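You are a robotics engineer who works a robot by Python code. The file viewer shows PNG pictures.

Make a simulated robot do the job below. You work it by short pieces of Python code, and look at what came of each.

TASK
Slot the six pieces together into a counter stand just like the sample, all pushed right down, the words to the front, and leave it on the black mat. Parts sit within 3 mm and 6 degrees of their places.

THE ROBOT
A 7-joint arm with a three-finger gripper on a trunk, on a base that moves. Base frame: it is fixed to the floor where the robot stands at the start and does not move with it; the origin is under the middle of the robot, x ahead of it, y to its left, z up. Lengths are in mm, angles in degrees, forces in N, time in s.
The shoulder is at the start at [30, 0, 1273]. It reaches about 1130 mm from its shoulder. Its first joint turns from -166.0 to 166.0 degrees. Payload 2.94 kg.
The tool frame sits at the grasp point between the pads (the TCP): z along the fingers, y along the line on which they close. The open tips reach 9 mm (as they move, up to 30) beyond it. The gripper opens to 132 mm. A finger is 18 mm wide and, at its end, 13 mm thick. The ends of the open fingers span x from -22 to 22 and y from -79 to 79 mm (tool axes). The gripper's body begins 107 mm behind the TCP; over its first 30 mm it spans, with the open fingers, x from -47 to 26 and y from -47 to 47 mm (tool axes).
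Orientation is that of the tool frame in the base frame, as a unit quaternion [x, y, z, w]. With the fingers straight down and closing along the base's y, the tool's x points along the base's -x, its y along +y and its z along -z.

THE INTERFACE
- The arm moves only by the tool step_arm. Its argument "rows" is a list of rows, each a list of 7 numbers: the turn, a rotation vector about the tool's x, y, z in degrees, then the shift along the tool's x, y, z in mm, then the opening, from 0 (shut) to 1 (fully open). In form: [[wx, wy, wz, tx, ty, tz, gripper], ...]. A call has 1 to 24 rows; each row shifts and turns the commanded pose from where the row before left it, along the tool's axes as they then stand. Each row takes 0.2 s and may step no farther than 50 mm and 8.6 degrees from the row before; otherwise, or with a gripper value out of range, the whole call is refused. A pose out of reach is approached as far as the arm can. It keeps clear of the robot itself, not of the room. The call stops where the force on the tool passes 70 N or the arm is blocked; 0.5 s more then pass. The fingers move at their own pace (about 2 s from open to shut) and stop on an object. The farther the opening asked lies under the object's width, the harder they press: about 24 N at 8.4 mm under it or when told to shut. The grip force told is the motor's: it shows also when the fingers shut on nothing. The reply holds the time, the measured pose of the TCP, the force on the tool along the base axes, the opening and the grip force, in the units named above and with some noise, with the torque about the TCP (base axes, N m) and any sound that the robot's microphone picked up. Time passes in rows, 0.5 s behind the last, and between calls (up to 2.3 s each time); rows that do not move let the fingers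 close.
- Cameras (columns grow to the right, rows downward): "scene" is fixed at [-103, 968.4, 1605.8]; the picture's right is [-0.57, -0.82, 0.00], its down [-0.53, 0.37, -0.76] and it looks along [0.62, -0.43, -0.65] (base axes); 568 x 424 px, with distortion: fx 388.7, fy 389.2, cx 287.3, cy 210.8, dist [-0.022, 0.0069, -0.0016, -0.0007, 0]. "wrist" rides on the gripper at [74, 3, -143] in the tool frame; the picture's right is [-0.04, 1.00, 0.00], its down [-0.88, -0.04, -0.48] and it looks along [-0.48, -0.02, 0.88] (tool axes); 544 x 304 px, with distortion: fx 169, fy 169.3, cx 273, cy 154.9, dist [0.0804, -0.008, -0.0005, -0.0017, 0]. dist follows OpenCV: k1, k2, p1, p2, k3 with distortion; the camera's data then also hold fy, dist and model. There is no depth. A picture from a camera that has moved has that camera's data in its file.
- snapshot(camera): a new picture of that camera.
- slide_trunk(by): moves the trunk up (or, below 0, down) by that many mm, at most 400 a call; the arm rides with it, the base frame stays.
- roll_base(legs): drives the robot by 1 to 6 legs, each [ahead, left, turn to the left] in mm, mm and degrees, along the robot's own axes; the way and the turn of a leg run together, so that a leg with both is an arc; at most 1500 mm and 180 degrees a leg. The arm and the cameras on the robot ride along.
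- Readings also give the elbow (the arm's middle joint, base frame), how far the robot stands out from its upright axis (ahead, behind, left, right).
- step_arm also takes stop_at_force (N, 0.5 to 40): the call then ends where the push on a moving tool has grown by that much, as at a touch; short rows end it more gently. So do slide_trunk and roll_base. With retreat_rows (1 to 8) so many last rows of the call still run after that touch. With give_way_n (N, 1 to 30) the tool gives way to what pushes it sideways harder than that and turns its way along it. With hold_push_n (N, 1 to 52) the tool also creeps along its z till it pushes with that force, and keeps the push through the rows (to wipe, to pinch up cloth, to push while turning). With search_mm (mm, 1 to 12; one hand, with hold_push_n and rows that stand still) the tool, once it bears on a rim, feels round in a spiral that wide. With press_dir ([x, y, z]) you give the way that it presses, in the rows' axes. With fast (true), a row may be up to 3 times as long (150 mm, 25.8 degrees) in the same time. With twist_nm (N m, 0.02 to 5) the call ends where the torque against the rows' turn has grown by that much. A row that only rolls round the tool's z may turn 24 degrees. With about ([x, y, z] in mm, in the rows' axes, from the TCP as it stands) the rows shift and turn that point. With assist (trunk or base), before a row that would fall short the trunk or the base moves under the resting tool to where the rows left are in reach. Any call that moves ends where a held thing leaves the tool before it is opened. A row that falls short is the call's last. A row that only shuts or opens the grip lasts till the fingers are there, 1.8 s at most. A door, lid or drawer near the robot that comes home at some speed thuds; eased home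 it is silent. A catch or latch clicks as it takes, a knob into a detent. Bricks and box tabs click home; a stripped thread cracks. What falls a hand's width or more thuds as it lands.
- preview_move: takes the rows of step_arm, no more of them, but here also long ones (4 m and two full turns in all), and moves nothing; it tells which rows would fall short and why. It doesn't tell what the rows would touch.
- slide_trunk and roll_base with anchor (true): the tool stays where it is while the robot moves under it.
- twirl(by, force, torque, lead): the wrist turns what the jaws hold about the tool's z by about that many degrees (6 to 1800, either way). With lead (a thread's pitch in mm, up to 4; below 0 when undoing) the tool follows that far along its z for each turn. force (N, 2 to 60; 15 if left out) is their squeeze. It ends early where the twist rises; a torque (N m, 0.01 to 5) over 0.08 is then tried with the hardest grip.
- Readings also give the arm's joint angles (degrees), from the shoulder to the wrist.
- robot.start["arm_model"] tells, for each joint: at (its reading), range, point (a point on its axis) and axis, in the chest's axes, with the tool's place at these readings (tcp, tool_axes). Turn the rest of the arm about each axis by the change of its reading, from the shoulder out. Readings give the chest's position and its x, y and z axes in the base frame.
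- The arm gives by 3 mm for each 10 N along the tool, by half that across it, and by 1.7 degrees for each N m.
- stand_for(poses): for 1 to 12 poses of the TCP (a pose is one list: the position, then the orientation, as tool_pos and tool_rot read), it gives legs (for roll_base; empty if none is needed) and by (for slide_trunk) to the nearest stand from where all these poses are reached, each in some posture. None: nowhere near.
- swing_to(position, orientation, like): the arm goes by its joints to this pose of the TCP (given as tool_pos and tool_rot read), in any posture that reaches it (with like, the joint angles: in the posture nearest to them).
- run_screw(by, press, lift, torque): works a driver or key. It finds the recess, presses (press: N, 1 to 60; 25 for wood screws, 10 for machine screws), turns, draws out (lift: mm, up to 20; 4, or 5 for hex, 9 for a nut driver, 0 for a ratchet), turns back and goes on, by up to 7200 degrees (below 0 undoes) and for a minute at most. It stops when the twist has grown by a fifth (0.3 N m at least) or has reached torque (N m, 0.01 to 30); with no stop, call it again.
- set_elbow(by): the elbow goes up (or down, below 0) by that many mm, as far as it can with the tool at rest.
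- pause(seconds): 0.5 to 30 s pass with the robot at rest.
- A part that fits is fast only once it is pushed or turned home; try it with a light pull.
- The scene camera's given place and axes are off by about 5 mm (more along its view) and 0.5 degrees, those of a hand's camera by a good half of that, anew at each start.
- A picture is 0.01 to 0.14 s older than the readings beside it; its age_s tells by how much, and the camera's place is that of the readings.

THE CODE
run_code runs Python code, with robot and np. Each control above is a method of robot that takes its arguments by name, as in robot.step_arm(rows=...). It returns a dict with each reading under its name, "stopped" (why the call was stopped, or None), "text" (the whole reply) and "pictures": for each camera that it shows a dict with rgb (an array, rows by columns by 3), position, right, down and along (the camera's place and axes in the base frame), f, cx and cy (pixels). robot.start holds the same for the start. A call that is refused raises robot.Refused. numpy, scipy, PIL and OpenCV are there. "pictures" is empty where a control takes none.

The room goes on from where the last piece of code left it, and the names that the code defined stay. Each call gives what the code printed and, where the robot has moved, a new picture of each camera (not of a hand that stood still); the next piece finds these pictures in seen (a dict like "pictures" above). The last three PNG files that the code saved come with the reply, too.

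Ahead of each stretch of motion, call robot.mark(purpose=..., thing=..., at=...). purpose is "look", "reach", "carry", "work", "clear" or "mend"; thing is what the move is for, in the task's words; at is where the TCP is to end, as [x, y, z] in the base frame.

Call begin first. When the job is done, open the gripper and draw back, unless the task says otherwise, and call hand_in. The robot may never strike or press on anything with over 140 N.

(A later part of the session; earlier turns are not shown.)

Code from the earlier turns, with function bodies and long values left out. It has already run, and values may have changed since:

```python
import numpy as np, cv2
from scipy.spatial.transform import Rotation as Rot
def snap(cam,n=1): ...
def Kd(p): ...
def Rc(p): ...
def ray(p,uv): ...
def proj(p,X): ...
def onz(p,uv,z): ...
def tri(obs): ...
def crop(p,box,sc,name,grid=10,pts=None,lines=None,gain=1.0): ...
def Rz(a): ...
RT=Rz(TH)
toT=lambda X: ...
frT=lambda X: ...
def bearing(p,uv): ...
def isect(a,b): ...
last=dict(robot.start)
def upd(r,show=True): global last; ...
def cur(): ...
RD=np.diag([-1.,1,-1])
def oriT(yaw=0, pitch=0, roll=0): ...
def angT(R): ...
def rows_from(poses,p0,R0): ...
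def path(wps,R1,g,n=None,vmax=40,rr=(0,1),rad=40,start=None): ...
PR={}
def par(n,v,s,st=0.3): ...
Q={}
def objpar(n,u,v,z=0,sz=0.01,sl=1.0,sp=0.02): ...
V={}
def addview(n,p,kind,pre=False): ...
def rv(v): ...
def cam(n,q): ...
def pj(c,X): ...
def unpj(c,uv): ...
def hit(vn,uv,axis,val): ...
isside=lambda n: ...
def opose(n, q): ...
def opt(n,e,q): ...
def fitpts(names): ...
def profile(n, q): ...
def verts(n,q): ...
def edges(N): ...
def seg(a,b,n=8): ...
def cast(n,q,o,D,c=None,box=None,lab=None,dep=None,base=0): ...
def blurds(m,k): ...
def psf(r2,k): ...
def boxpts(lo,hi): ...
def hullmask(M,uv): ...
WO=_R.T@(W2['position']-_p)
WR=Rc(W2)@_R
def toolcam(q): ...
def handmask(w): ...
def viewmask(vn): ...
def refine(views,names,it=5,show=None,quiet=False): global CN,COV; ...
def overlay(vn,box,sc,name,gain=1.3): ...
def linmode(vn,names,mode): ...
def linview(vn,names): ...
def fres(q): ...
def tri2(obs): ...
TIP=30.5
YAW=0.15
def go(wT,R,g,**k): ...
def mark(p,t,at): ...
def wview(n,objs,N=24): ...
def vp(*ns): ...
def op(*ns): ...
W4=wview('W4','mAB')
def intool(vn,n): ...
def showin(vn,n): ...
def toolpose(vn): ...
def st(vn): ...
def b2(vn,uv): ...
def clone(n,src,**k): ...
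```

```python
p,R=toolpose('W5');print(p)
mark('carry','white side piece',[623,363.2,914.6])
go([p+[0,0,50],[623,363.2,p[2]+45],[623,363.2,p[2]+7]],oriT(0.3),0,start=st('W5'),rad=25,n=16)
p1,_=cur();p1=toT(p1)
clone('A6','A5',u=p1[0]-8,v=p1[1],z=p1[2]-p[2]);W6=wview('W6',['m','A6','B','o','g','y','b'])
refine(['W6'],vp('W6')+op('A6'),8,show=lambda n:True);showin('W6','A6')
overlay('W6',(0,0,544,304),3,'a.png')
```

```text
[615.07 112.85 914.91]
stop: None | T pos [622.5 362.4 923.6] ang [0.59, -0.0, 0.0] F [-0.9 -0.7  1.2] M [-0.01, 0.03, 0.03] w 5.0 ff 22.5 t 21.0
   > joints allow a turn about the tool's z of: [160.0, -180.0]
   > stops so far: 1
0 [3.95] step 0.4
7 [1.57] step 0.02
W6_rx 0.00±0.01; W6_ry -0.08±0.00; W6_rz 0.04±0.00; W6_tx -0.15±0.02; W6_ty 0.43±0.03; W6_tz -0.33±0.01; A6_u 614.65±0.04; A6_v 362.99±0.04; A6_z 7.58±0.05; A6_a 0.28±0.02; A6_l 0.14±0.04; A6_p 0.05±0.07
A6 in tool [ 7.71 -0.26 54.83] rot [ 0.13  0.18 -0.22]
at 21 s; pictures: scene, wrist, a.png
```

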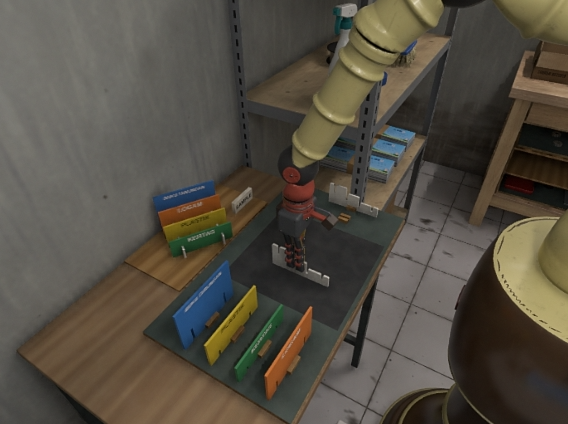

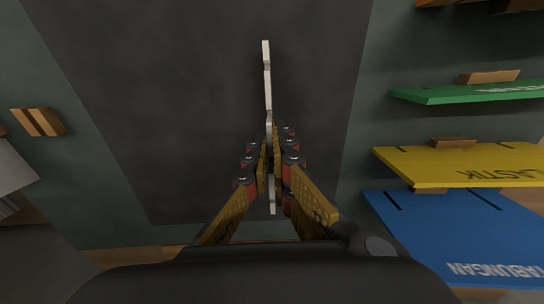

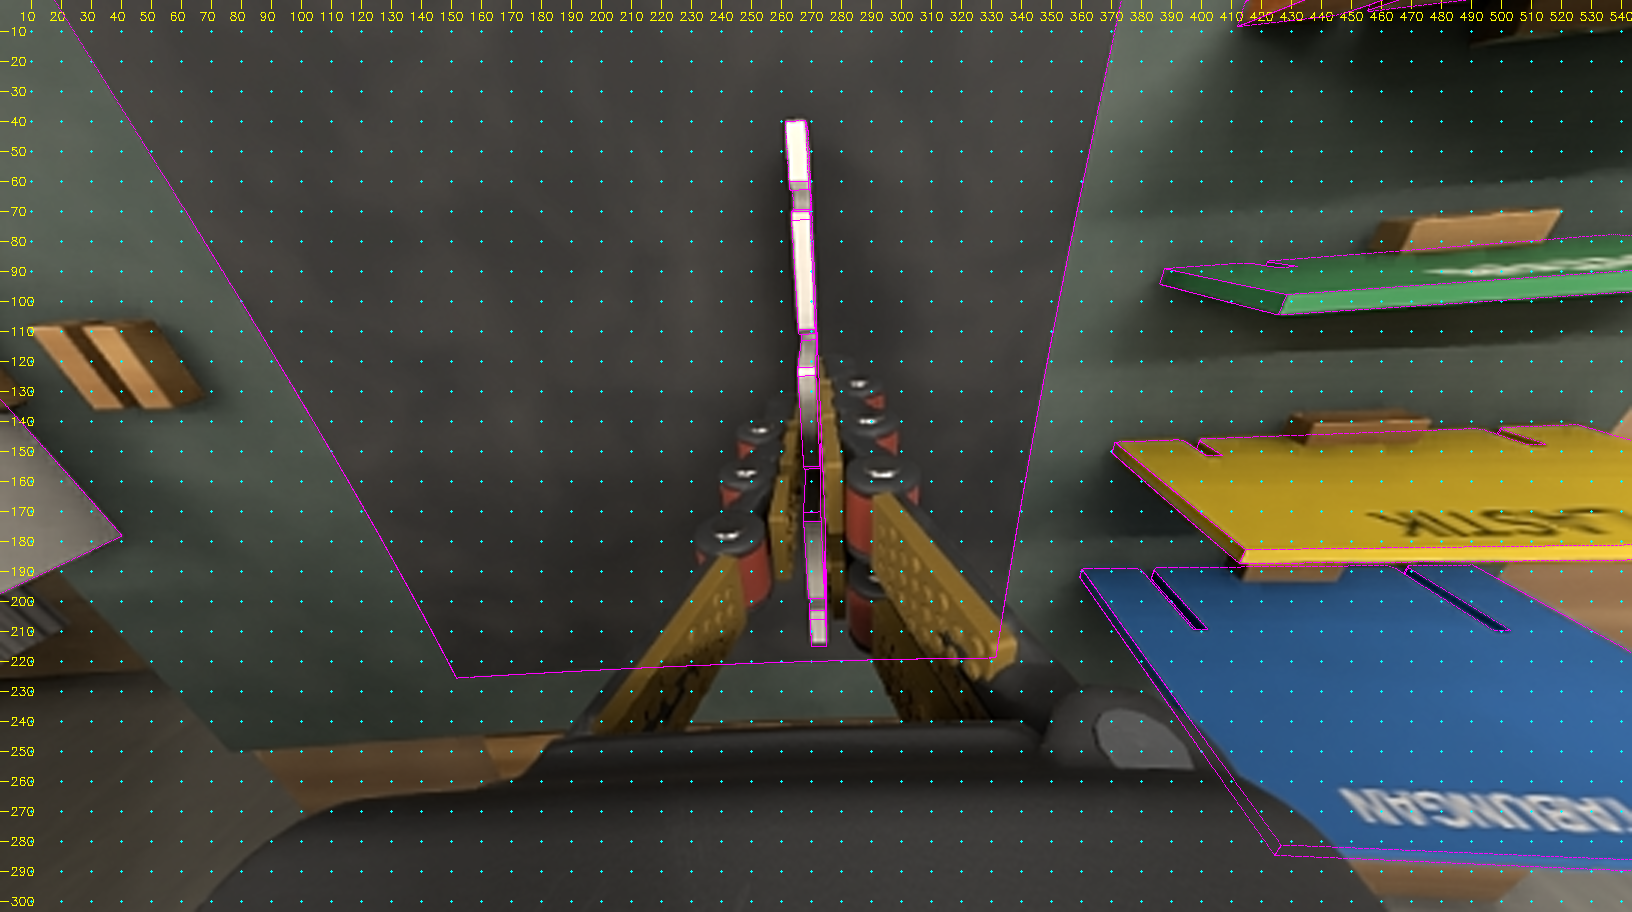

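```python
upd(robot.step_arm(rows=[[0,0,0,0,0,z,0.0] for z in (2.5,2.5,1.2,0.7,0.5,0.4,0.4,0.3)],stop_at_force=2.5))
clone('A7','A6',z=0);W7=wview('W7',['m','A7','B','o','g','y','b'])
refine(['W7'],vp('W7')+op('A7'),5,show=lambda n:True);showin('W7','A7');print(toolpose('W7')[0])
```

```text
stop: stopped in row 7: the force on the tool changed by as much as was asked; the commanded pose now lies on the row's line, as far along as the tool got | T pos [622.5 365.  915.5] ang [0.59, -0.0, 0.0] F [-0.8 -0.8  1.1] M [-0.02, -0.07, 0.01] w 5.0 ff 22.5 t 22.9
   > joints allow a turn about the tool's z of: [160.0, -180.0]
   > stops so far: 1
   > stopped in row 7: the force on the tool changed by as much as was asked; the commanded pose now lies on the row's line, as far along as the tool got
0 [4.72] step 0.44
4 [1.48] step 0.03
W7_rx -0.03±0.01; W7_ry -0.04±0.00; W7_rz 0.05±0.00; W7_tx 0.45±0.02; W7_ty 0.72±0.03; W7_tz 0.45±0.01; A7_u 615.27±0.04; A7_v 362.91±0.04; A7_z -0.11±0.06; A7_a 0.26±0.02; A7_l -0.04±0.05; A7_p -0.05±0.07
A7 in tool [ 7.67 -0.33 54.97] rot [-0.06  0.08 -0.23]
[622.81 363.29 914.84]
at 23 s; pictures: scene, wrist
```

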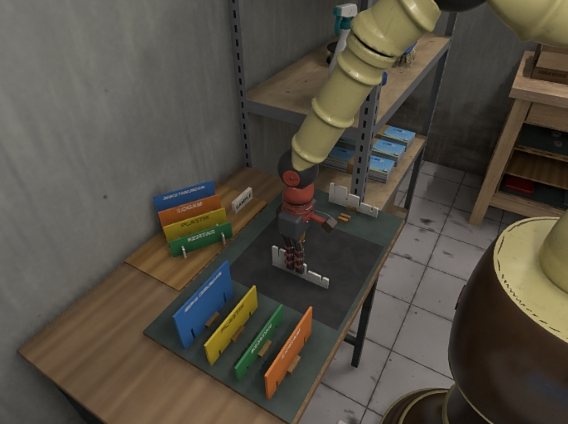

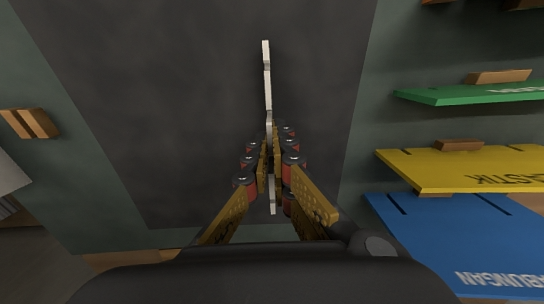

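```python
p,R=toolpose('W7')
mark('clear','white side piece',p+[0,0,62])
g=26/132
upd(robot.step_arm(rows=[[0,0,0,0,0,0,g],[0,0,0,0,0,0,g]]+[[0,0,0,0,0,-z,g] for z in (6,16,22,18)]))
mark('reach','second white side piece',[605.3,54,976])
go([[605.3,54,976]],oriT(0.3,20),26,start=(frT(p+[0,0,62]),RT@R),rr=(0.05,0.75))
clone('Am','A7',z=0,l=0,p=0);PR['Am_z']=(0,.1,.3);PR['Am_l']=(0,.05,.3);PR['Am_p']=(0,.02,.2)
W8=wview('W8',['m','Am','B'])
refine(['W8'],vp('W8')+op('Am'),5,show=lambda n:True);showin('W8','B');print(toolpose('W8')[0])
overlay('W8',(0,0,544,304),3,'a.png')
```

```text
stop: None | T pos [622.3 363.4 977.5] ang [0.59, -0.03, -0.11] F [-0.3 -0.3  0.3] M [0.0, -0.01, -0.03] w 26.0 ff 0.0 t 25.2
   > joints allow a turn about the tool's z of: [160.0, -180.0]
   > stops so far: 1
stop: None | T pos [605.   54.2 975.7] ang [0.54, 19.98, 0.13] F [ 0.3 -0.   0.5] M [0.04, -0.01, 0.0] w 26.0 ff 0.1 t 28.6
   > joints allow a turn about the tool's z of: [280.0, -130.0]
   > stops so far: 1
0 [2.58] step 0.56
4 [1.76] step 0.04
W8_rx 0.02±0.02; W8_ry 0.01±0.02; W8_rz -0.07±0.01; W8_tx -0.10±0.08; W8_ty 0.20±0.08; W8_tz -0.02±0.08; Am_u 614.33±0.09; Am_v 362.64±0.13; Am_z 0.22±0.07; Am_a 0.43±0.06; Am_l -0.04±0.04; Am_p -0.02±0.02
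B in tool [ 35.89  -1.28 108.92] rot [-0.12 20.11 -0.24]
[603.93  54.23 974.52]
at 29 s; pictures: scene, wrist, a.png
```

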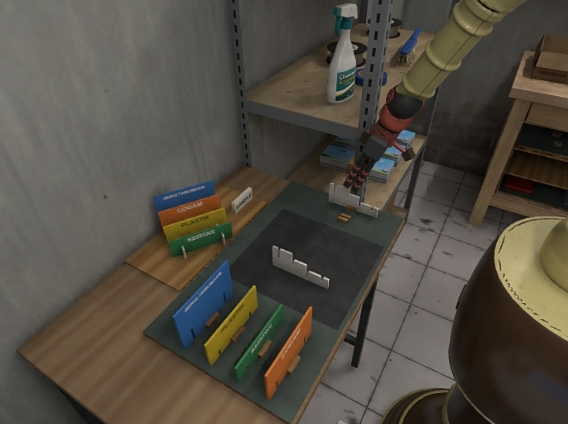

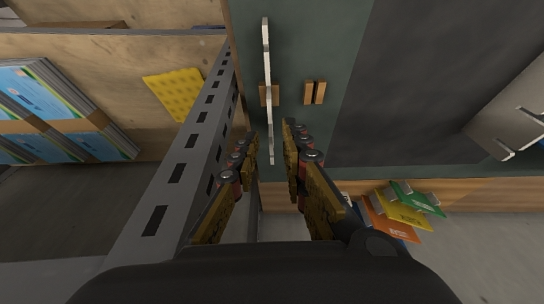

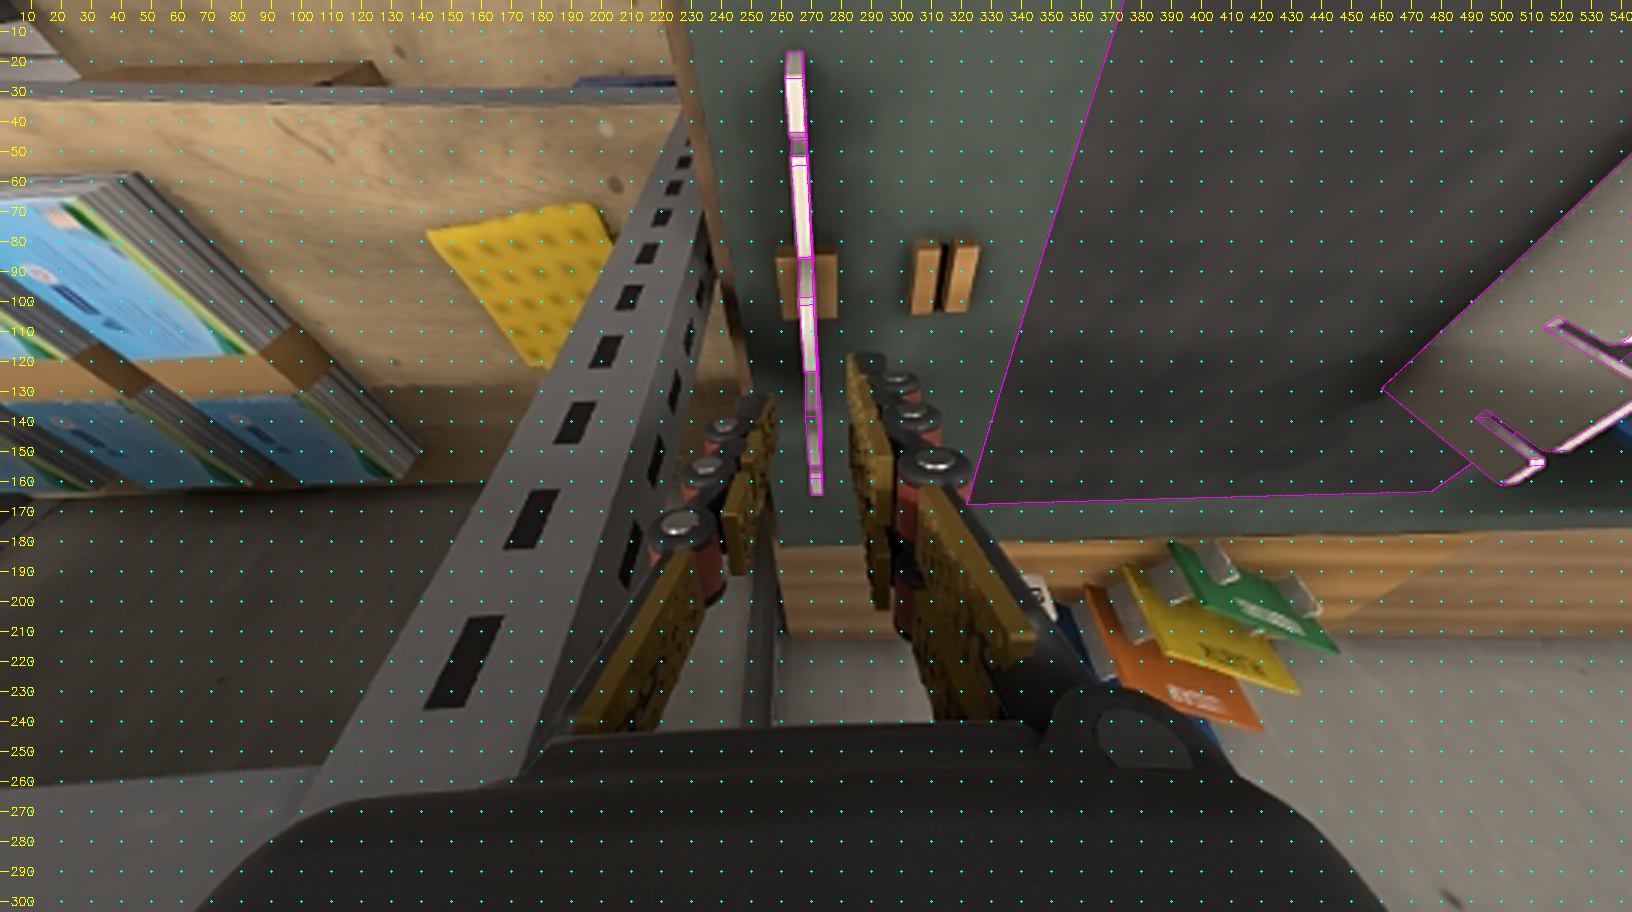

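```python
_av=addview
def addview(n,p,kind,pre=False):
    _av(n,p,kind,pre)
    if kind=='w':
        for i in 'xyz': PR[n+'_t'+i]=(0,.5,.3);PR[n+'_r'+i]=(0,.08,.08)
for vn in V:
    if V[vn]['kind']=='w':
        for i in 'xyz': PR[vn+'_t'+i]=(0,.5,.3);PR[vn+'_r'+i]=(0,.08,.08)
def sview(n,objs,polys=[]):
    p=snap('scene',6);p.pop('all');addview(n,p,'s');V[n]['objs']=list(objs);V[n]['polys']=polys;return p
S8=sview('S8',['m','Am','o','g','y','b'])
GV=['S0','W0','W1','W2','W3','W4','W6','W8','S8']
refine(GV,list(Q),5,show=lambda n:n[0] not in 'Wf' and n[:2] not in('A5','A7') and PR[n][1]>0.05)
p,R=toolpose('W8');print(p,angT(RT@R))
tgt=[Q['B_u']+8-10.4,Q['B_v']+0.2,Q['z0']+54.7]
mark('reach','second white side piece',tgt)
rows=path([frT(tgt)],oriT(Q['B_a']+0.2,20),26/132,n=5,start=st('W8'))
upd(robot.step_arm(rows=rows))
W9=wview('W9',['m','Am','B']);refine(['W9'],vp('W9'),5,show=lambda n:True);showin('W9','B');p,R=toolpose('W9');print(p,angT(RT@R),tgt)
```

```text
0 [1.91 1.8  1.75 1.71 1.79 2.17 1.56 1.74 1.56] step 1.22
4 [1.92 1.79 1.75 1.71 1.8  2.13 1.48 1.69 1.56] step 0.07
w_rx 0.04±0.04; w_tx 2.49±0.17; s_rx 0.56±0.02; s_tx 2.57±1.02; w_ry -0.12±0.05; w_ty 1.55±0.39; s_ry -0.63±0.06; s_ty 0.34±0.80; w_rz 0.11±0.06; w_tz 3.17±1.23; s_rz 0.23±0.05; s_tz -1.89±1.65; w_f -0.01±0.07; s_f -0.35±0.14; w_cx -0.37±0.06; w_cy -0.44±0.09; od_u -0.03±0.62; od_v 1.57±0.72; od_a -0.03±0.07; z0 859.73±1.12; sL 155.77±0.07; sT 5.33±0.01; sh1 31.87±0.04; sh2 49.92±0.04; sh3 67.81±0.05; sw 5.39±0.02; sd0 15.05±0.10; sd1 15.98±0.56; sd2 27.83±0.08; sd3 39.74±0.21; so 0.08±0.03; pW 169.89±0.11; pT 5.23±0.01; pS 109.99±0.08; pw 5.48±0.05; Hg 54.30±0.10; Hy 74.45±0.08; Ho 94.39±0.12; Hb 117.54±0.11; Dg 14.22±0.36; Dy 15.86±0.10; Do 27.44±0.29; Db 39.76±0.10; sc 1.96±0.02; pc 1.65±0.11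; zp 0.50±0.08; zs -0.16±0.05; mu 627.23±0.66; mv 308.23±0.27; mU 320.10±0.11; mV 299.77±0.10; ma 0.15±0.07; A_u 607.63±0.70; A_v 113.22±0.27; A_a 0.12±0.07; A_l -0.05±0.04; B_u 607.75±0.73; B_v 53.17±0.27; B_a 0.11±0.07; B_l -0.08±0.04; o_u 516.22±0.72; o_v 577.54±0.32; o_a 0.20±0.07; o_l -0.06±0.03; g_u 586.30±0.73; g_v 577.88±0.31; g_a 0.21±0.07; g_l -0.14±0.06; y_u 656.12±0.73; y_v 577.91±0.31; y_a 0.17±0.07; y_l -0.01±0.05; b_u 726.19±0.73; b_v 578.19±0.34; b_a 0.20±0.07; b_l -0.14±0.05; cr 1.06±0.02; A6_u 614.80±0.66; A6_v 363.13±0.27; A6_z 7.40±0.09; A6_a 0.31±0.07; A6_l 0.22±0.05; A6_p 0.03±0.07; Am_u 614.66±0.66; Am_v 362.80±0.27; Am_z 0.13±0.06; Am_a 0.37±0.08
[603.76  54.34 974.5 ] [ 0.42 20.1   0.03]
stop: None | T pos [605.4  53.7 915.5] ang [0.42, 19.96, 0.04] F [0.2 0.2 0.3] M [-0.0, -0.03, 0.01] w 26.0 ff 0.1 t 30.1
   > joints allow a turn about the tool's z of: [310.0, -120.0]
   > stops so far: 1
0 [2.93] step 0.49
4 [1.58] step 0.13
W9_rx 0.04±0.02; W9_ry 0.00±0.01; W9_rz -0.10±0.01; W9_tx 0.23±0.04; W9_ty -0.91±0.06; W9_tz 0.75±0.06
B in tool [16.39 -0.19 53.5 ] rot [-0.12 20.05 -0.31]
[604.8   53.35 915.44] [ 0.43 20.06 -0.01] [np.float64(605.3545671565975), np.float64(53.36642152148098), np.float64(914.4294948815198)]
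at 30 s; pictures: scene, wrist
```

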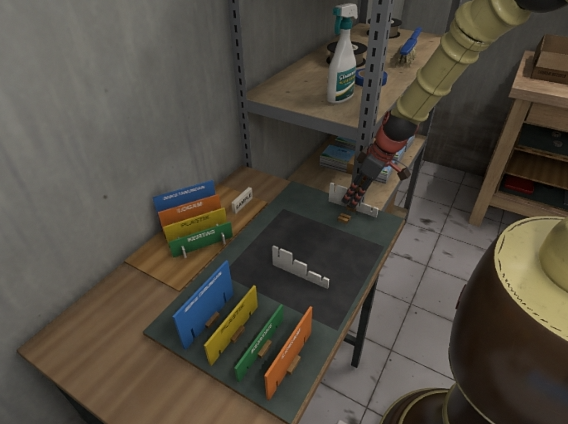

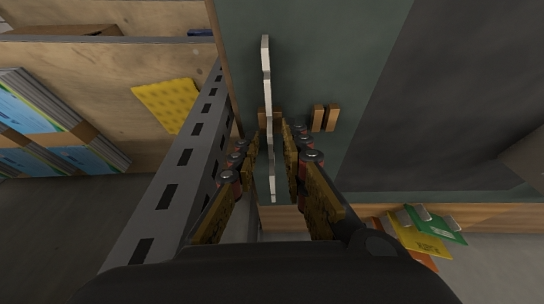

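```python
Z=lambda g,n=1:[[0,0,0,0,0,0,g/132]]*n
upd(robot.step_arm(rows=Z(0)))
assert 3<last['grip_width']<7 and last['finger_force']>15
p,R=toolpose('W9');off=opose('B',Q)[0]-p
oA,RA=opose('Am',Q);tB=oA+RA@[0,-110,0];t=tB-off;t[2]=p[2];print(tB,t)
mark('carry','second white side piece',t)
go([p+[0,0,52],t+[0,0,45],t+[0,0,7]],oriT(Q['Am_a']+0.25,20.05),0,start=st('W9'),rad=25,n=15)
clone('B10','Am',u=tB[0],v=tB[1],z=7);W10=wview('W10',['m','Am','B10','g','y','b'])
refine(['W10'],vp('W10')+op('B10'),8,show=lambda n:True);showin('W10','B10')
overlay('W10',(0,0,544,304),3,'a.png')
```

```text
stop: None | T pos [605.3  54.7 914.5] ang [0.15, 19.92, -0.03] F [-0.1 -0.3  0.3] M [-0.01, -0.02, 0.03] w 4.9 ff 22.7 t 31.2
   > mean force: [-0.12, 0.12, -0.16]
   > joints allow a turn about the tool's z of: [310.0, -120.0]
   > stops so far: 1
[615.37 252.81 859.81] [612.42 252.99 915.44]
stop: None | T pos [612.4 253.7 922.6] ang [0.13, 19.9, -0.14] F [-0.5  0.4 -0.1] M [-0.01, -0.02, -0.02] w 5.1 ff 22.7 t 35.4
   > joints allow a turn about the tool's z of: [330.0, -170.0]
   > stops so far: 1
0 [8.89] step 0.7
7 [2.02] step 0.07
W10_rx -0.03±0.01; W10_ry 0.04±0.01; W10_rz 0.08±0.00; W10_tx 0.59±0.02; W10_ty -0.28±0.03; W10_tz -1.07±0.02; B10_u 616.60±0.08; B10_v 253.01±0.04; B10_z 6.75±0.11; B10_a 0.13±0.02; B10_l 0.24±0.04; B10_p -0.82±0.07
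B10 in tool [16.66 -0.04 53.45] rot [ 0.25 19.23 -0.02]
at 35 s; pictures: scene, wrist, a.png
```

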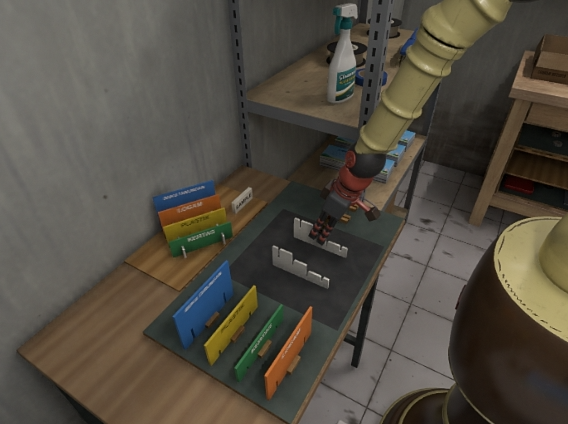

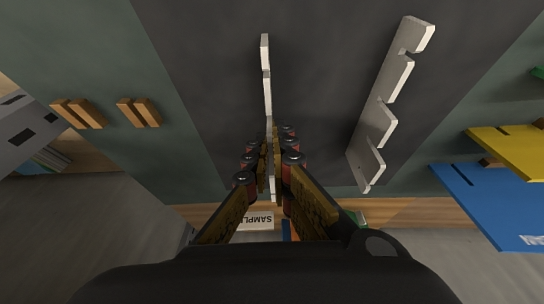

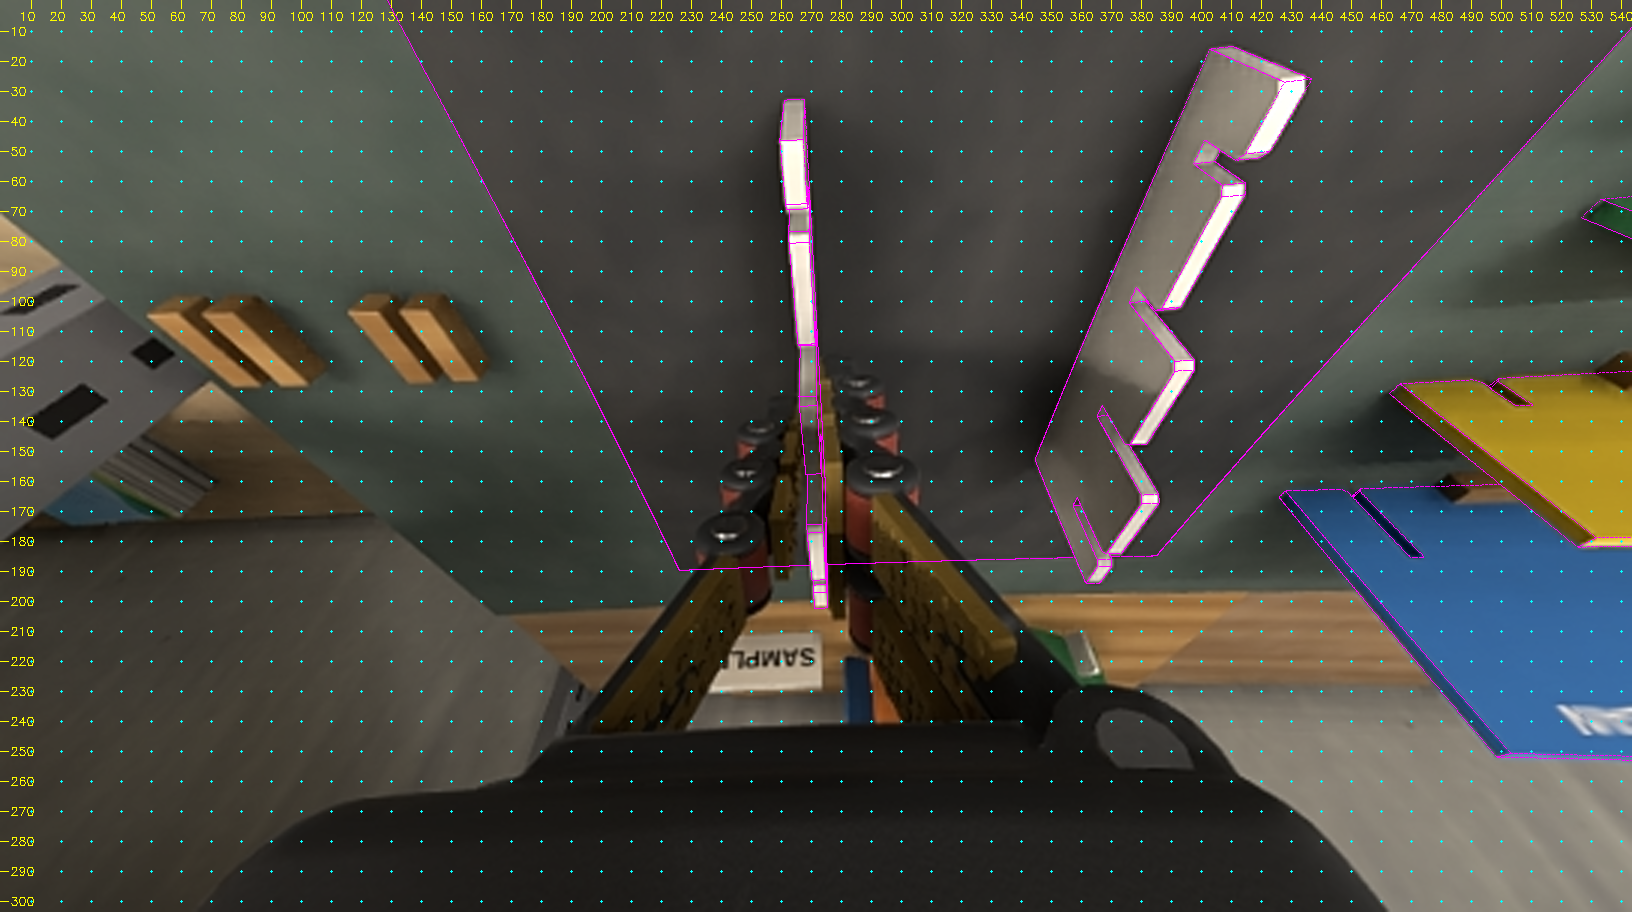

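```python
def handpolys(vn):
    p,R=toolpose(vn);c=cam('S0',Q);h=V[vn]['w']/2;out=[]
    for lo,hi in[((-23,h,-45),(23,h+17,32)),((-10,-h-17,-45),(10,-h,32)),((-24,-45,-110),(24,45,-40)),((-50,-50,-330),(50,50,-105)),((40,-20,-180),(100,25,-125))]:
        out.append(cv2.convexHull(np.round(pj(c,boxpts(lo,hi)@R.T+p)).astype(np.int32)).reshape(-1,2))
    return out
def rel(a,b):
    oa,Ra=opose(a,Q);ob,Rb=opose(b,Q);return Ra.T@(ob-oa),Rot.from_matrix(Ra.T@Rb).as_rotvec(degrees=True)
S10=sview('S10',['m','Am','B10','o','g','y','b'],handpolys('W10'))
GV+=['W10','S10']
refine(GV,list(Q),8,show=lambda n:n.split('_')[0] in('w','Am','B10','W10'))
print(rel('Am','B10'));showin('W10','B10')
overlay('S10',(255,195,365,300),10,'a.png')
overlay('W10',(240,20,300,215),7,'b.png',gain=1.1)
```

```text
0 [1.92 1.79 1.75 1.71 1.8  2.13 1.47 1.69 1.56 2.01 1.69] step 0.91
7 [1.93 1.8  1.74 1.72 1.82 2.11 1.48 1.7  1.57 1.87 1.68] step 0.05
w_rx 0.05±0.03; w_tx 2.54±0.16; w_ry -0.12±0.05; w_ty 1.65±0.37; w_rz 0.14±0.06; w_tz 2.78±1.03; w_f -0.03±0.05; w_cx -0.29±0.05; w_cy -0.52±0.07; w_k1 -0.00±0.00; Am_u 614.84±0.62; Am_v 362.63±0.25; Am_z 0.04±0.04; Am_a 0.36±0.07; Am_l 0.08±0.03; Am_p -0.02±0.01; B10_u 616.49±0.62; B10_v 252.76±0.25; B10_z 7.12±0.07; B10_a 0.10±0.07; B10_l 0.27±0.04; B10_p -0.15±0.05; W10_rx -0.03±0.03; W10_tx 0.24±0.22; W10_ry 0.07±0.04; W10_ty -0.10±0.32; W10_rz 0.07±0.03; W10_tz -0.76±0.23
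(array([   0.97, -109.86,    7.23]), array([ 0.19, -0.14, -0.26]))
B10 in tool [16.77 -0.04 52.45] rot [ 0.25 19.89 -0.08]
at 35 s; pictures: a.png, b.png
```

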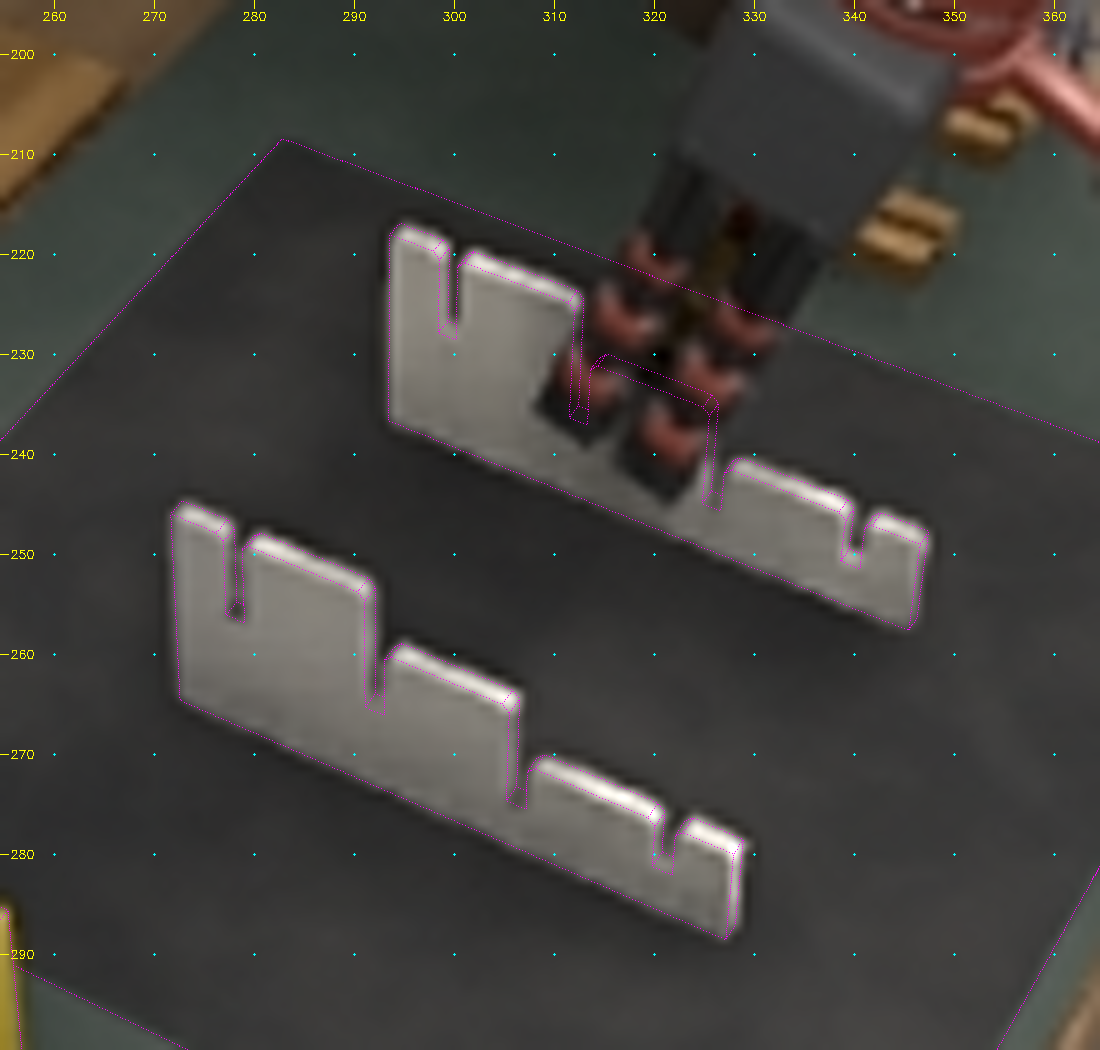

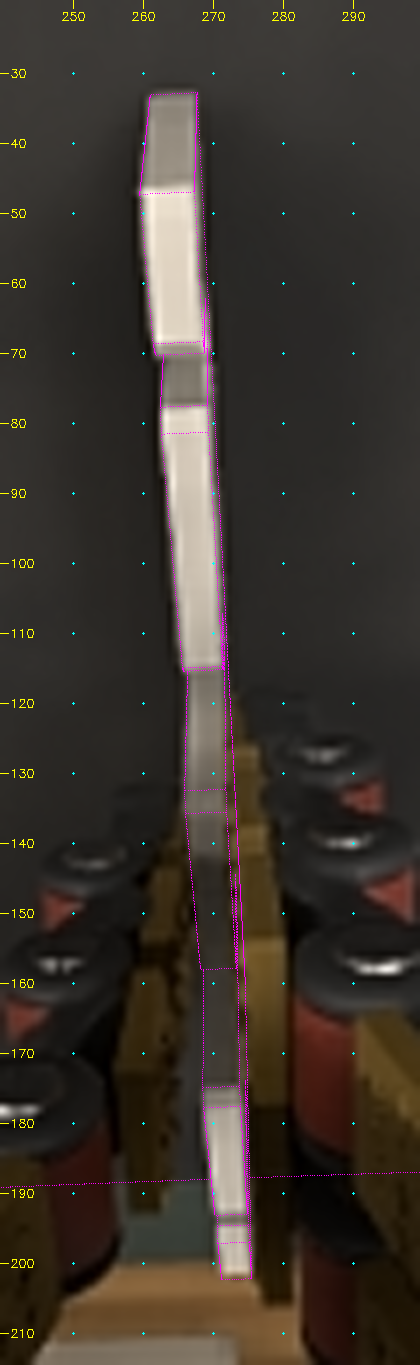

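```python
def objrows(vn,n,targets,g=0):
    p,R=toolpose(vn);o,Ro=opose(n,Q);poses=[]
    for ot,Rt in targets:
        dR=Rt@Ro.T;poses.append((ot+dR@(p-o),dR@R,g/132))
    return rows_from(poses,p,R)
RS=Rz(np.radians(Q['Am_a']));tB=opose('Am',Q)[0]+RS@[0,-110,0];tB[2]=Q['z0']
rows=objrows('W10','B10',[(tB+[0,0,h],RS) for h in(4.5,2.3,1.2,.6,.1,-.3,-.7,-1.0)])
print(np.array(rows))
upd(robot.step_arm(rows=rows,stop_at_force=2.5))
clone('B11','Am',u=tB[0],v=tB[1],z=0,l=0,p=0);W11=wview('W11',['m','Am','B11','g','y','b']);S11=sview('S11',['m','Am','B11'],handpolys('W11'))
refine(['W11','S11'],vp('W11')+op('B11'),8,show=lambda n:True);showin('W11','B11');print(rel('Am','B11'))
```

```text
[[ 0.17  0.15 -0.33  1.67  0.12  2.17  0.  ]
 [ 0.    0.    0.    0.75  0.01  2.07  0.  ]
 [ 0.    0.    0.    0.37  0.    1.03  0.  ]
 [ 0.    0.    0.    0.2   0.    0.56  0.  ]
 [ 0.    0.    0.    0.17  0.    0.47  0.  ]
 [ 0.    0.    0.    0.14  0.    0.38  0.  ]
 [ 0.    0.    0.    0.14  0.    0.38  0.  ]
 [ 0.    0.    0.    0.1   0.    0.28  0.  ]]
stop: stopped in row 7: the force on the tool changed by as much as was asked; the commanded pose now lies on the row's line, as far along as the tool got | T pos [612.8 252.4 917.2] ang [0.69, 19.4, -0.36] F [-0.  -0.1 -0.4] M [-0.01, 0.04, 0.01] w 5.1 ff 22.0 t 37.2
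   > joints allow a turn about the tool's z of: [330.0, -170.0]
   > stops so far: 1
   > stopped in row 7: the force on the tool changed by as much as was asked; the commanded pose now lies on the row's line, as far along as the tool got
0 [10.31  2.34] step 0.65
7 [1.94 2.15] step 0.09
W11_rx -0.05±0.01; W11_ry 0.04±0.00; W11_rz -0.01±0.00; W11_tx 0.84±0.02; W11_ty 1.53±0.03; W11_tz 0.58±0.02; B11_u 614.93±0.05; B11_v 252.39±0.04; B11_z 0.57±0.05; B11_a 0.46±0.02; B11_l -0.25±0.04; B11_p 0.48±0.05
B11 in tool [16.65 -0.21 52.56] rot [ 0.05 20.04 -0.17]
(array([  -0.59, -110.24,    0.68]), array([-0.33,  0.5 ,  0.1 ]))
at 37 s; pictures: scene, wrist
```

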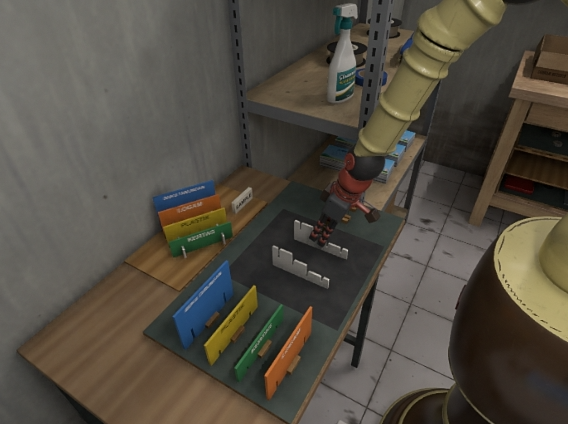

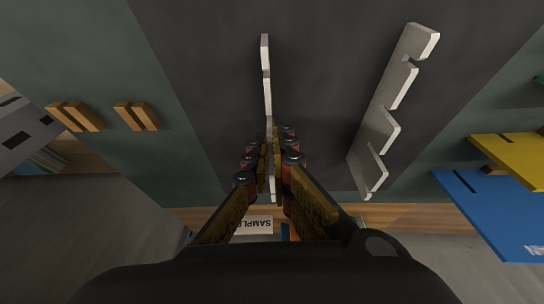

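```python
p,R=toolpose('W11')
mark('clear','second white side piece',p+[0,0,70])
def uprows(R,zs,g): return [[0,0,0,*map(float,R.T@[0,0,z]),g/132] for z in zs]
upd(robot.step_arm(rows=Z(24,2)+uprows(R,(6,18,24,22),24)))
t=np.array([Q['g_u'],Q['g_v'],Q['z0']+Q['Hg']+TIP+14])
mark('reach','green plate',t)
go([[t[0]+8,t[1]-120,1005],[t[0],t[1],1005],t],oriT(90.3),24,start=(frT(p+[0,0,70]),RT@R),rr=(0.0,0.9),n=24,rad=35)
clone('Bm','B11',z=0,l=0,p=0);PR['Bm_z']=(0,.1,.3);PR['Bm_l']=(0,.05,.3);PR['Bm_p']=(0,.02,.2)
W12=wview('W12',list('mogyb'));S12=sview('S12',['m','Am','Bm'],handpolys('W12'))
refine(['W12'],vp('W12'),8,show=lambda n:True);showin('W12','g');print(toolpose('W12')[0])
overlay('W12',(0,0,544,304),3,'a.png')
```

```text
stop: None | T pos [613.6 253.7 986.6] ang [0.59, 19.65, -0.28] F [-0.  -0.1  0.4] M [0.03, -0.0, -0.06] w 24.3 ff 0.0 t 39.5
   > joints allow a turn about the tool's z of: [330.0, -160.0]
   > stops so far: 1
stop: None | T pos [585.6 578.7 957.8] ang [90.46, -0.06, 0.1] F [-0.7 -0.1 -0.3] M [0.02, 0.04, 0.01] w 24.3 ff 0.0 t 44.8
   > joints allow a turn about the tool's z of: [230.0, -110.0]
   > stops so far: 1
0 [4.85] step 0.23
7 [1.17] step 0.02
W12_rx 0.11±0.01; W12_ry 0.02±0.01; W12_rz -0.03±0.01; W12_tx -1.29±0.03; W12_ty 0.32±0.02; W12_tz -0.93±0.01
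g in tool [-0.86  0.6  97.9 ] rot [ -0.09  -0.   -90.18]
[586.97 576.83 958.48]
at 45 s; pictures: scene, wrist, a.png
```

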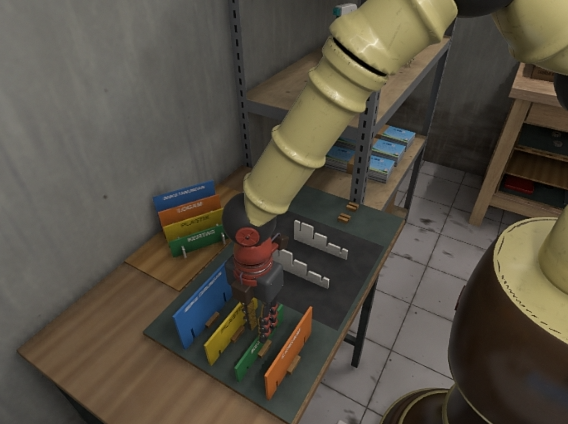

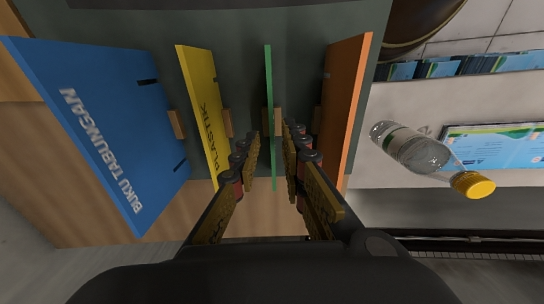

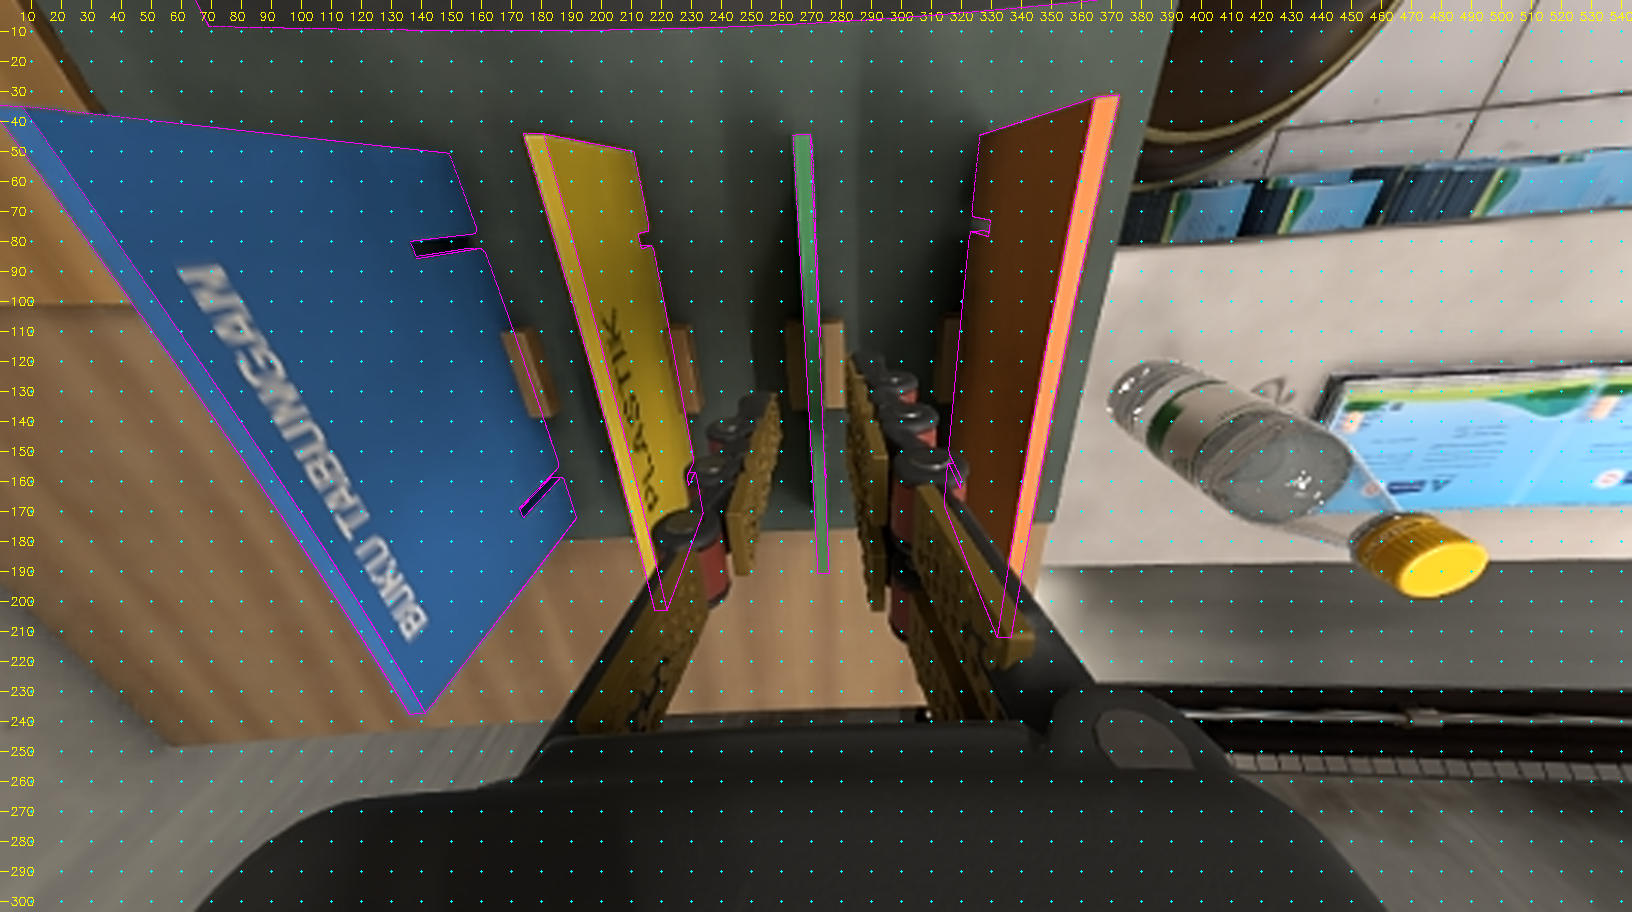

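```python
GV+=['W12','S12']
refine(GV,list(Q),5,show=lambda n:n.split('_')[0] in('w','Am','Bm','g','W12','z0','pS','pw','pc','sc','cr','sw','pW'))
print(rel('Am','Bm'));showin('W12','g')
def grab(n,vn,thing,depth=28):
    t=opose(n,Q)[0]+[0,0,Q['H'+n]-depth+TIP]
    mark('reach',thing,t)
    rows=path([frT(t)],oriT(90+Q[n+'_a']+0.15),V[vn]['w']/132,n=5,start=st(vn))
    upd(robot.step_arm(rows=rows+Z(V[vn]['w'])+Z(0)));return t
t=grab('g','W12','green plate')
clone('g13','g',z=0.5);W13=wview('W13',['m','o','g13','y','b'])
refine(['W13'],vp('W13')+op('g13'),8,show=lambda n:True);showin('W13','g13');print(toolpose('W13')[0],t)
```

```text
0 [1.93 1.79 1.74 1.72 1.82 2.11 1.48 1.7  1.57 1.87 1.68 1.17 2.13] step 1.53
4 [1.93 1.8  1.75 1.72 1.82 2.1  1.48 1.7  1.57 1.88 1.68 1.13 2.05] step 0.08
w_rx 0.05±0.03; w_tx 2.41±0.14; w_ry -0.09±0.04; w_ty 1.68±0.36; w_rz 0.10±0.05; w_tz 1.87±0.79; w_f 0.09±0.04; w_cx -0.36±0.03; w_cy -0.42±0.05; w_k1 -0.00±0.00; z0 860.54±0.80; sw 5.42±0.02; pW 169.91±0.08; pS 109.94±0.06; pw 5.38±0.03; sc 1.99±0.02; pc 1.81±0.08; g_u 585.78±0.39; g_v 577.75±0.24; g_z 0.00±0.01; g_a 0.23±0.06; g_l -0.14±0.04; g_p -0.02±0.02; cr 1.06±0.02; Am_u 614.29±0.35; Am_v 362.63±0.22; Am_z -0.01±0.04; Am_a 0.40±0.06; Am_l 0.05±0.03; Am_p -0.02±0.01; Bm_u 614.91±0.39; Bm_v 252.55±0.25; Bm_z 0.00±0.10; Bm_a 0.42±0.08; Bm_l 0.00±0.05; Bm_p -0.00±0.02; W12_rx 0.12±0.03; W12_tx -0.49±0.39; W12_ry -0.04±0.03; W12_ty 0.47±0.32; W12_rz -0.05±0.03; W12_tz -0.38±0.25
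(array([  -0.15, -110.08,    0.1 ]), array([-0.04,  0.02,  0.02]))
g in tool [-0.48  0.75 97.24] rot [ -0.05   0.02 -90.13]
stop: None | T pos [584.9 578.9 918.3] ang [90.46, -0.12, 0.19] F [-0.3  0.1 -0.4] M [-0.04, -0.01, 0.03] w 4.9 ff 22.5 t 47.3
   > mean force: [0.18, -0.13, -0.06]
   > joints allow a turn about the tool's z of: [230.0, -110.0]
   > stops so far: 1
0 [4.65] step 1.24
7 [1.26] step 0.02
W13_rx 0.00±0.01; W13_ry 0.01±0.01; W13_rz -0.05±0.01; W13_tx -0.21±0.02; W13_ty -1.69±0.01; W13_tz 0.52±0.01; g13_u 585.72±0.06; g13_v 577.88±0.19; g13_z 0.32±0.34; g13_a 0.46±0.02; g13_l 0.52±0.06; g13_p 0.14±0.27
g13 in tool [ 0.01  0.12 56.53] rot [  0.55   0.23 -89.9 ]
[585.87 577.95 917.4 ] [585.78 577.75 917.73]
at 47 s; pictures: scene, wrist
```

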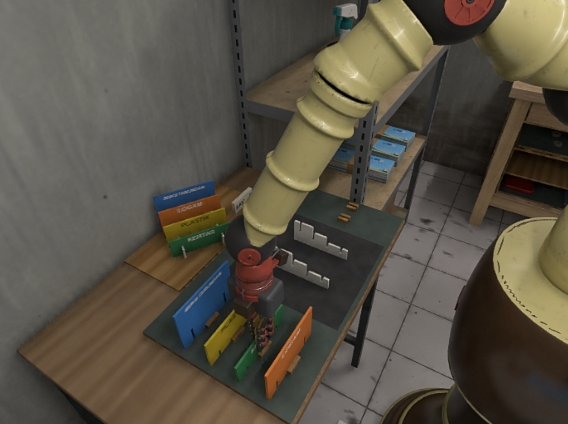

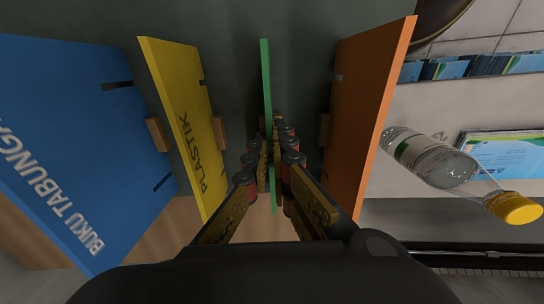

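```python
SA,SB='Am','Bm'
def slotpose(i,h=0):
    a=(i-1.5)*40;oA,RA=opose(SA,Q);oB,RB=opose(SB,Q);hh=Q['sd%d'%i]
    pa=oA+RA@[a,0,hh];pb=oB+RB@[a,0,hh];c=(pa+pb)/2;c[2]=Q['z0']+h;d=pa-pb
    return c,Rz(np.arctan2(-d[0],d[1]))
def errs(n,i):
    a=(i-1.5)*40;o,R=opose(n,Q)
    for s,sg in((SA,1),(SB,-1)):
        os_,Rs=opose(s,Q);print('  ',s,'slot mouth rel. (du,dv,h):',Rs.T@(o+R@[0,sg*55,0]-os_)-[a,0,0])
def carry(n,src,vn,i,hover,hi,thing):
    p,R=toolpose(vn);o,Ro=opose(src,Q);off=o-p;c,Rs=slotpose(i,hover);t=c-off
    mark('carry',thing,t-[0,0,hover]);yaw=np.degrees(np.arctan2(Rs[1,0],Rs[0,0]))
    go([p+[0,0,hi],[t[0],t[1],p[2]+hi],t],oriT(90+yaw-0.05),0,start=st(vn),rad=30,n=18)
    clone(n,src,u=c[0],v=c[1],z=hover,a=yaw,l=0,p=0)
carry('g14','g13','W13',0,37,72,'green plate')
W14=wview('W14',['m','Am','Bm','g14','o','y','b']);S14=sview('S14',['m','Am','Bm','g14','o','y','b'],handpolys('W14'))
refine(['W14','S14'],vp('W14')+op('g14'),10,show=lambda n:True);showin('W14','g14');errs('g14',0)
overlay('W14',(60,0,380,230),5,'a.png');overlay('S14',(255,195,385,315),9,'b.png')
```

```text
stop: None | T pos [554.3 307.2 956.6] ang [90.46, -0.06, 0.1] F [-0.2  0.4 -0.3] M [-0.0, 0.01, 0.01] w 4.9 ff 22.3 t 51.4
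   > joints allow a turn about the tool's z of: [250.0, -80.0]
   > stops so far: 1
0 [5.55 1.66] step 0.54
9 [1.9  1.65] step 0.01
W14_rx 0.05±0.01; W14_ry -0.00±0.01; W14_rz -0.04±0.01; W14_tx -0.53±0.05; W14_ty -0.27±0.04; W14_tz -0.71±0.02; g14_u 554.65±0.04; g14_v 307.50±0.15; g14_z 38.27±0.27; g14_a 0.37±0.02; g14_l 0.28±0.04; g14_p 0.31±0.22
g14 in tool [-0.09 -0.07 56.92] rot [  0.5   -0.12 -89.91]
   Am slot mouth rel. (du,dv,h): [ 0.02  0.31 38.6 ]
   Bm slot mouth rel. (du,dv,h): [ 0.09  0.39 37.97]
at 51 s; pictures: scene, wrist, a.png, b.png
```

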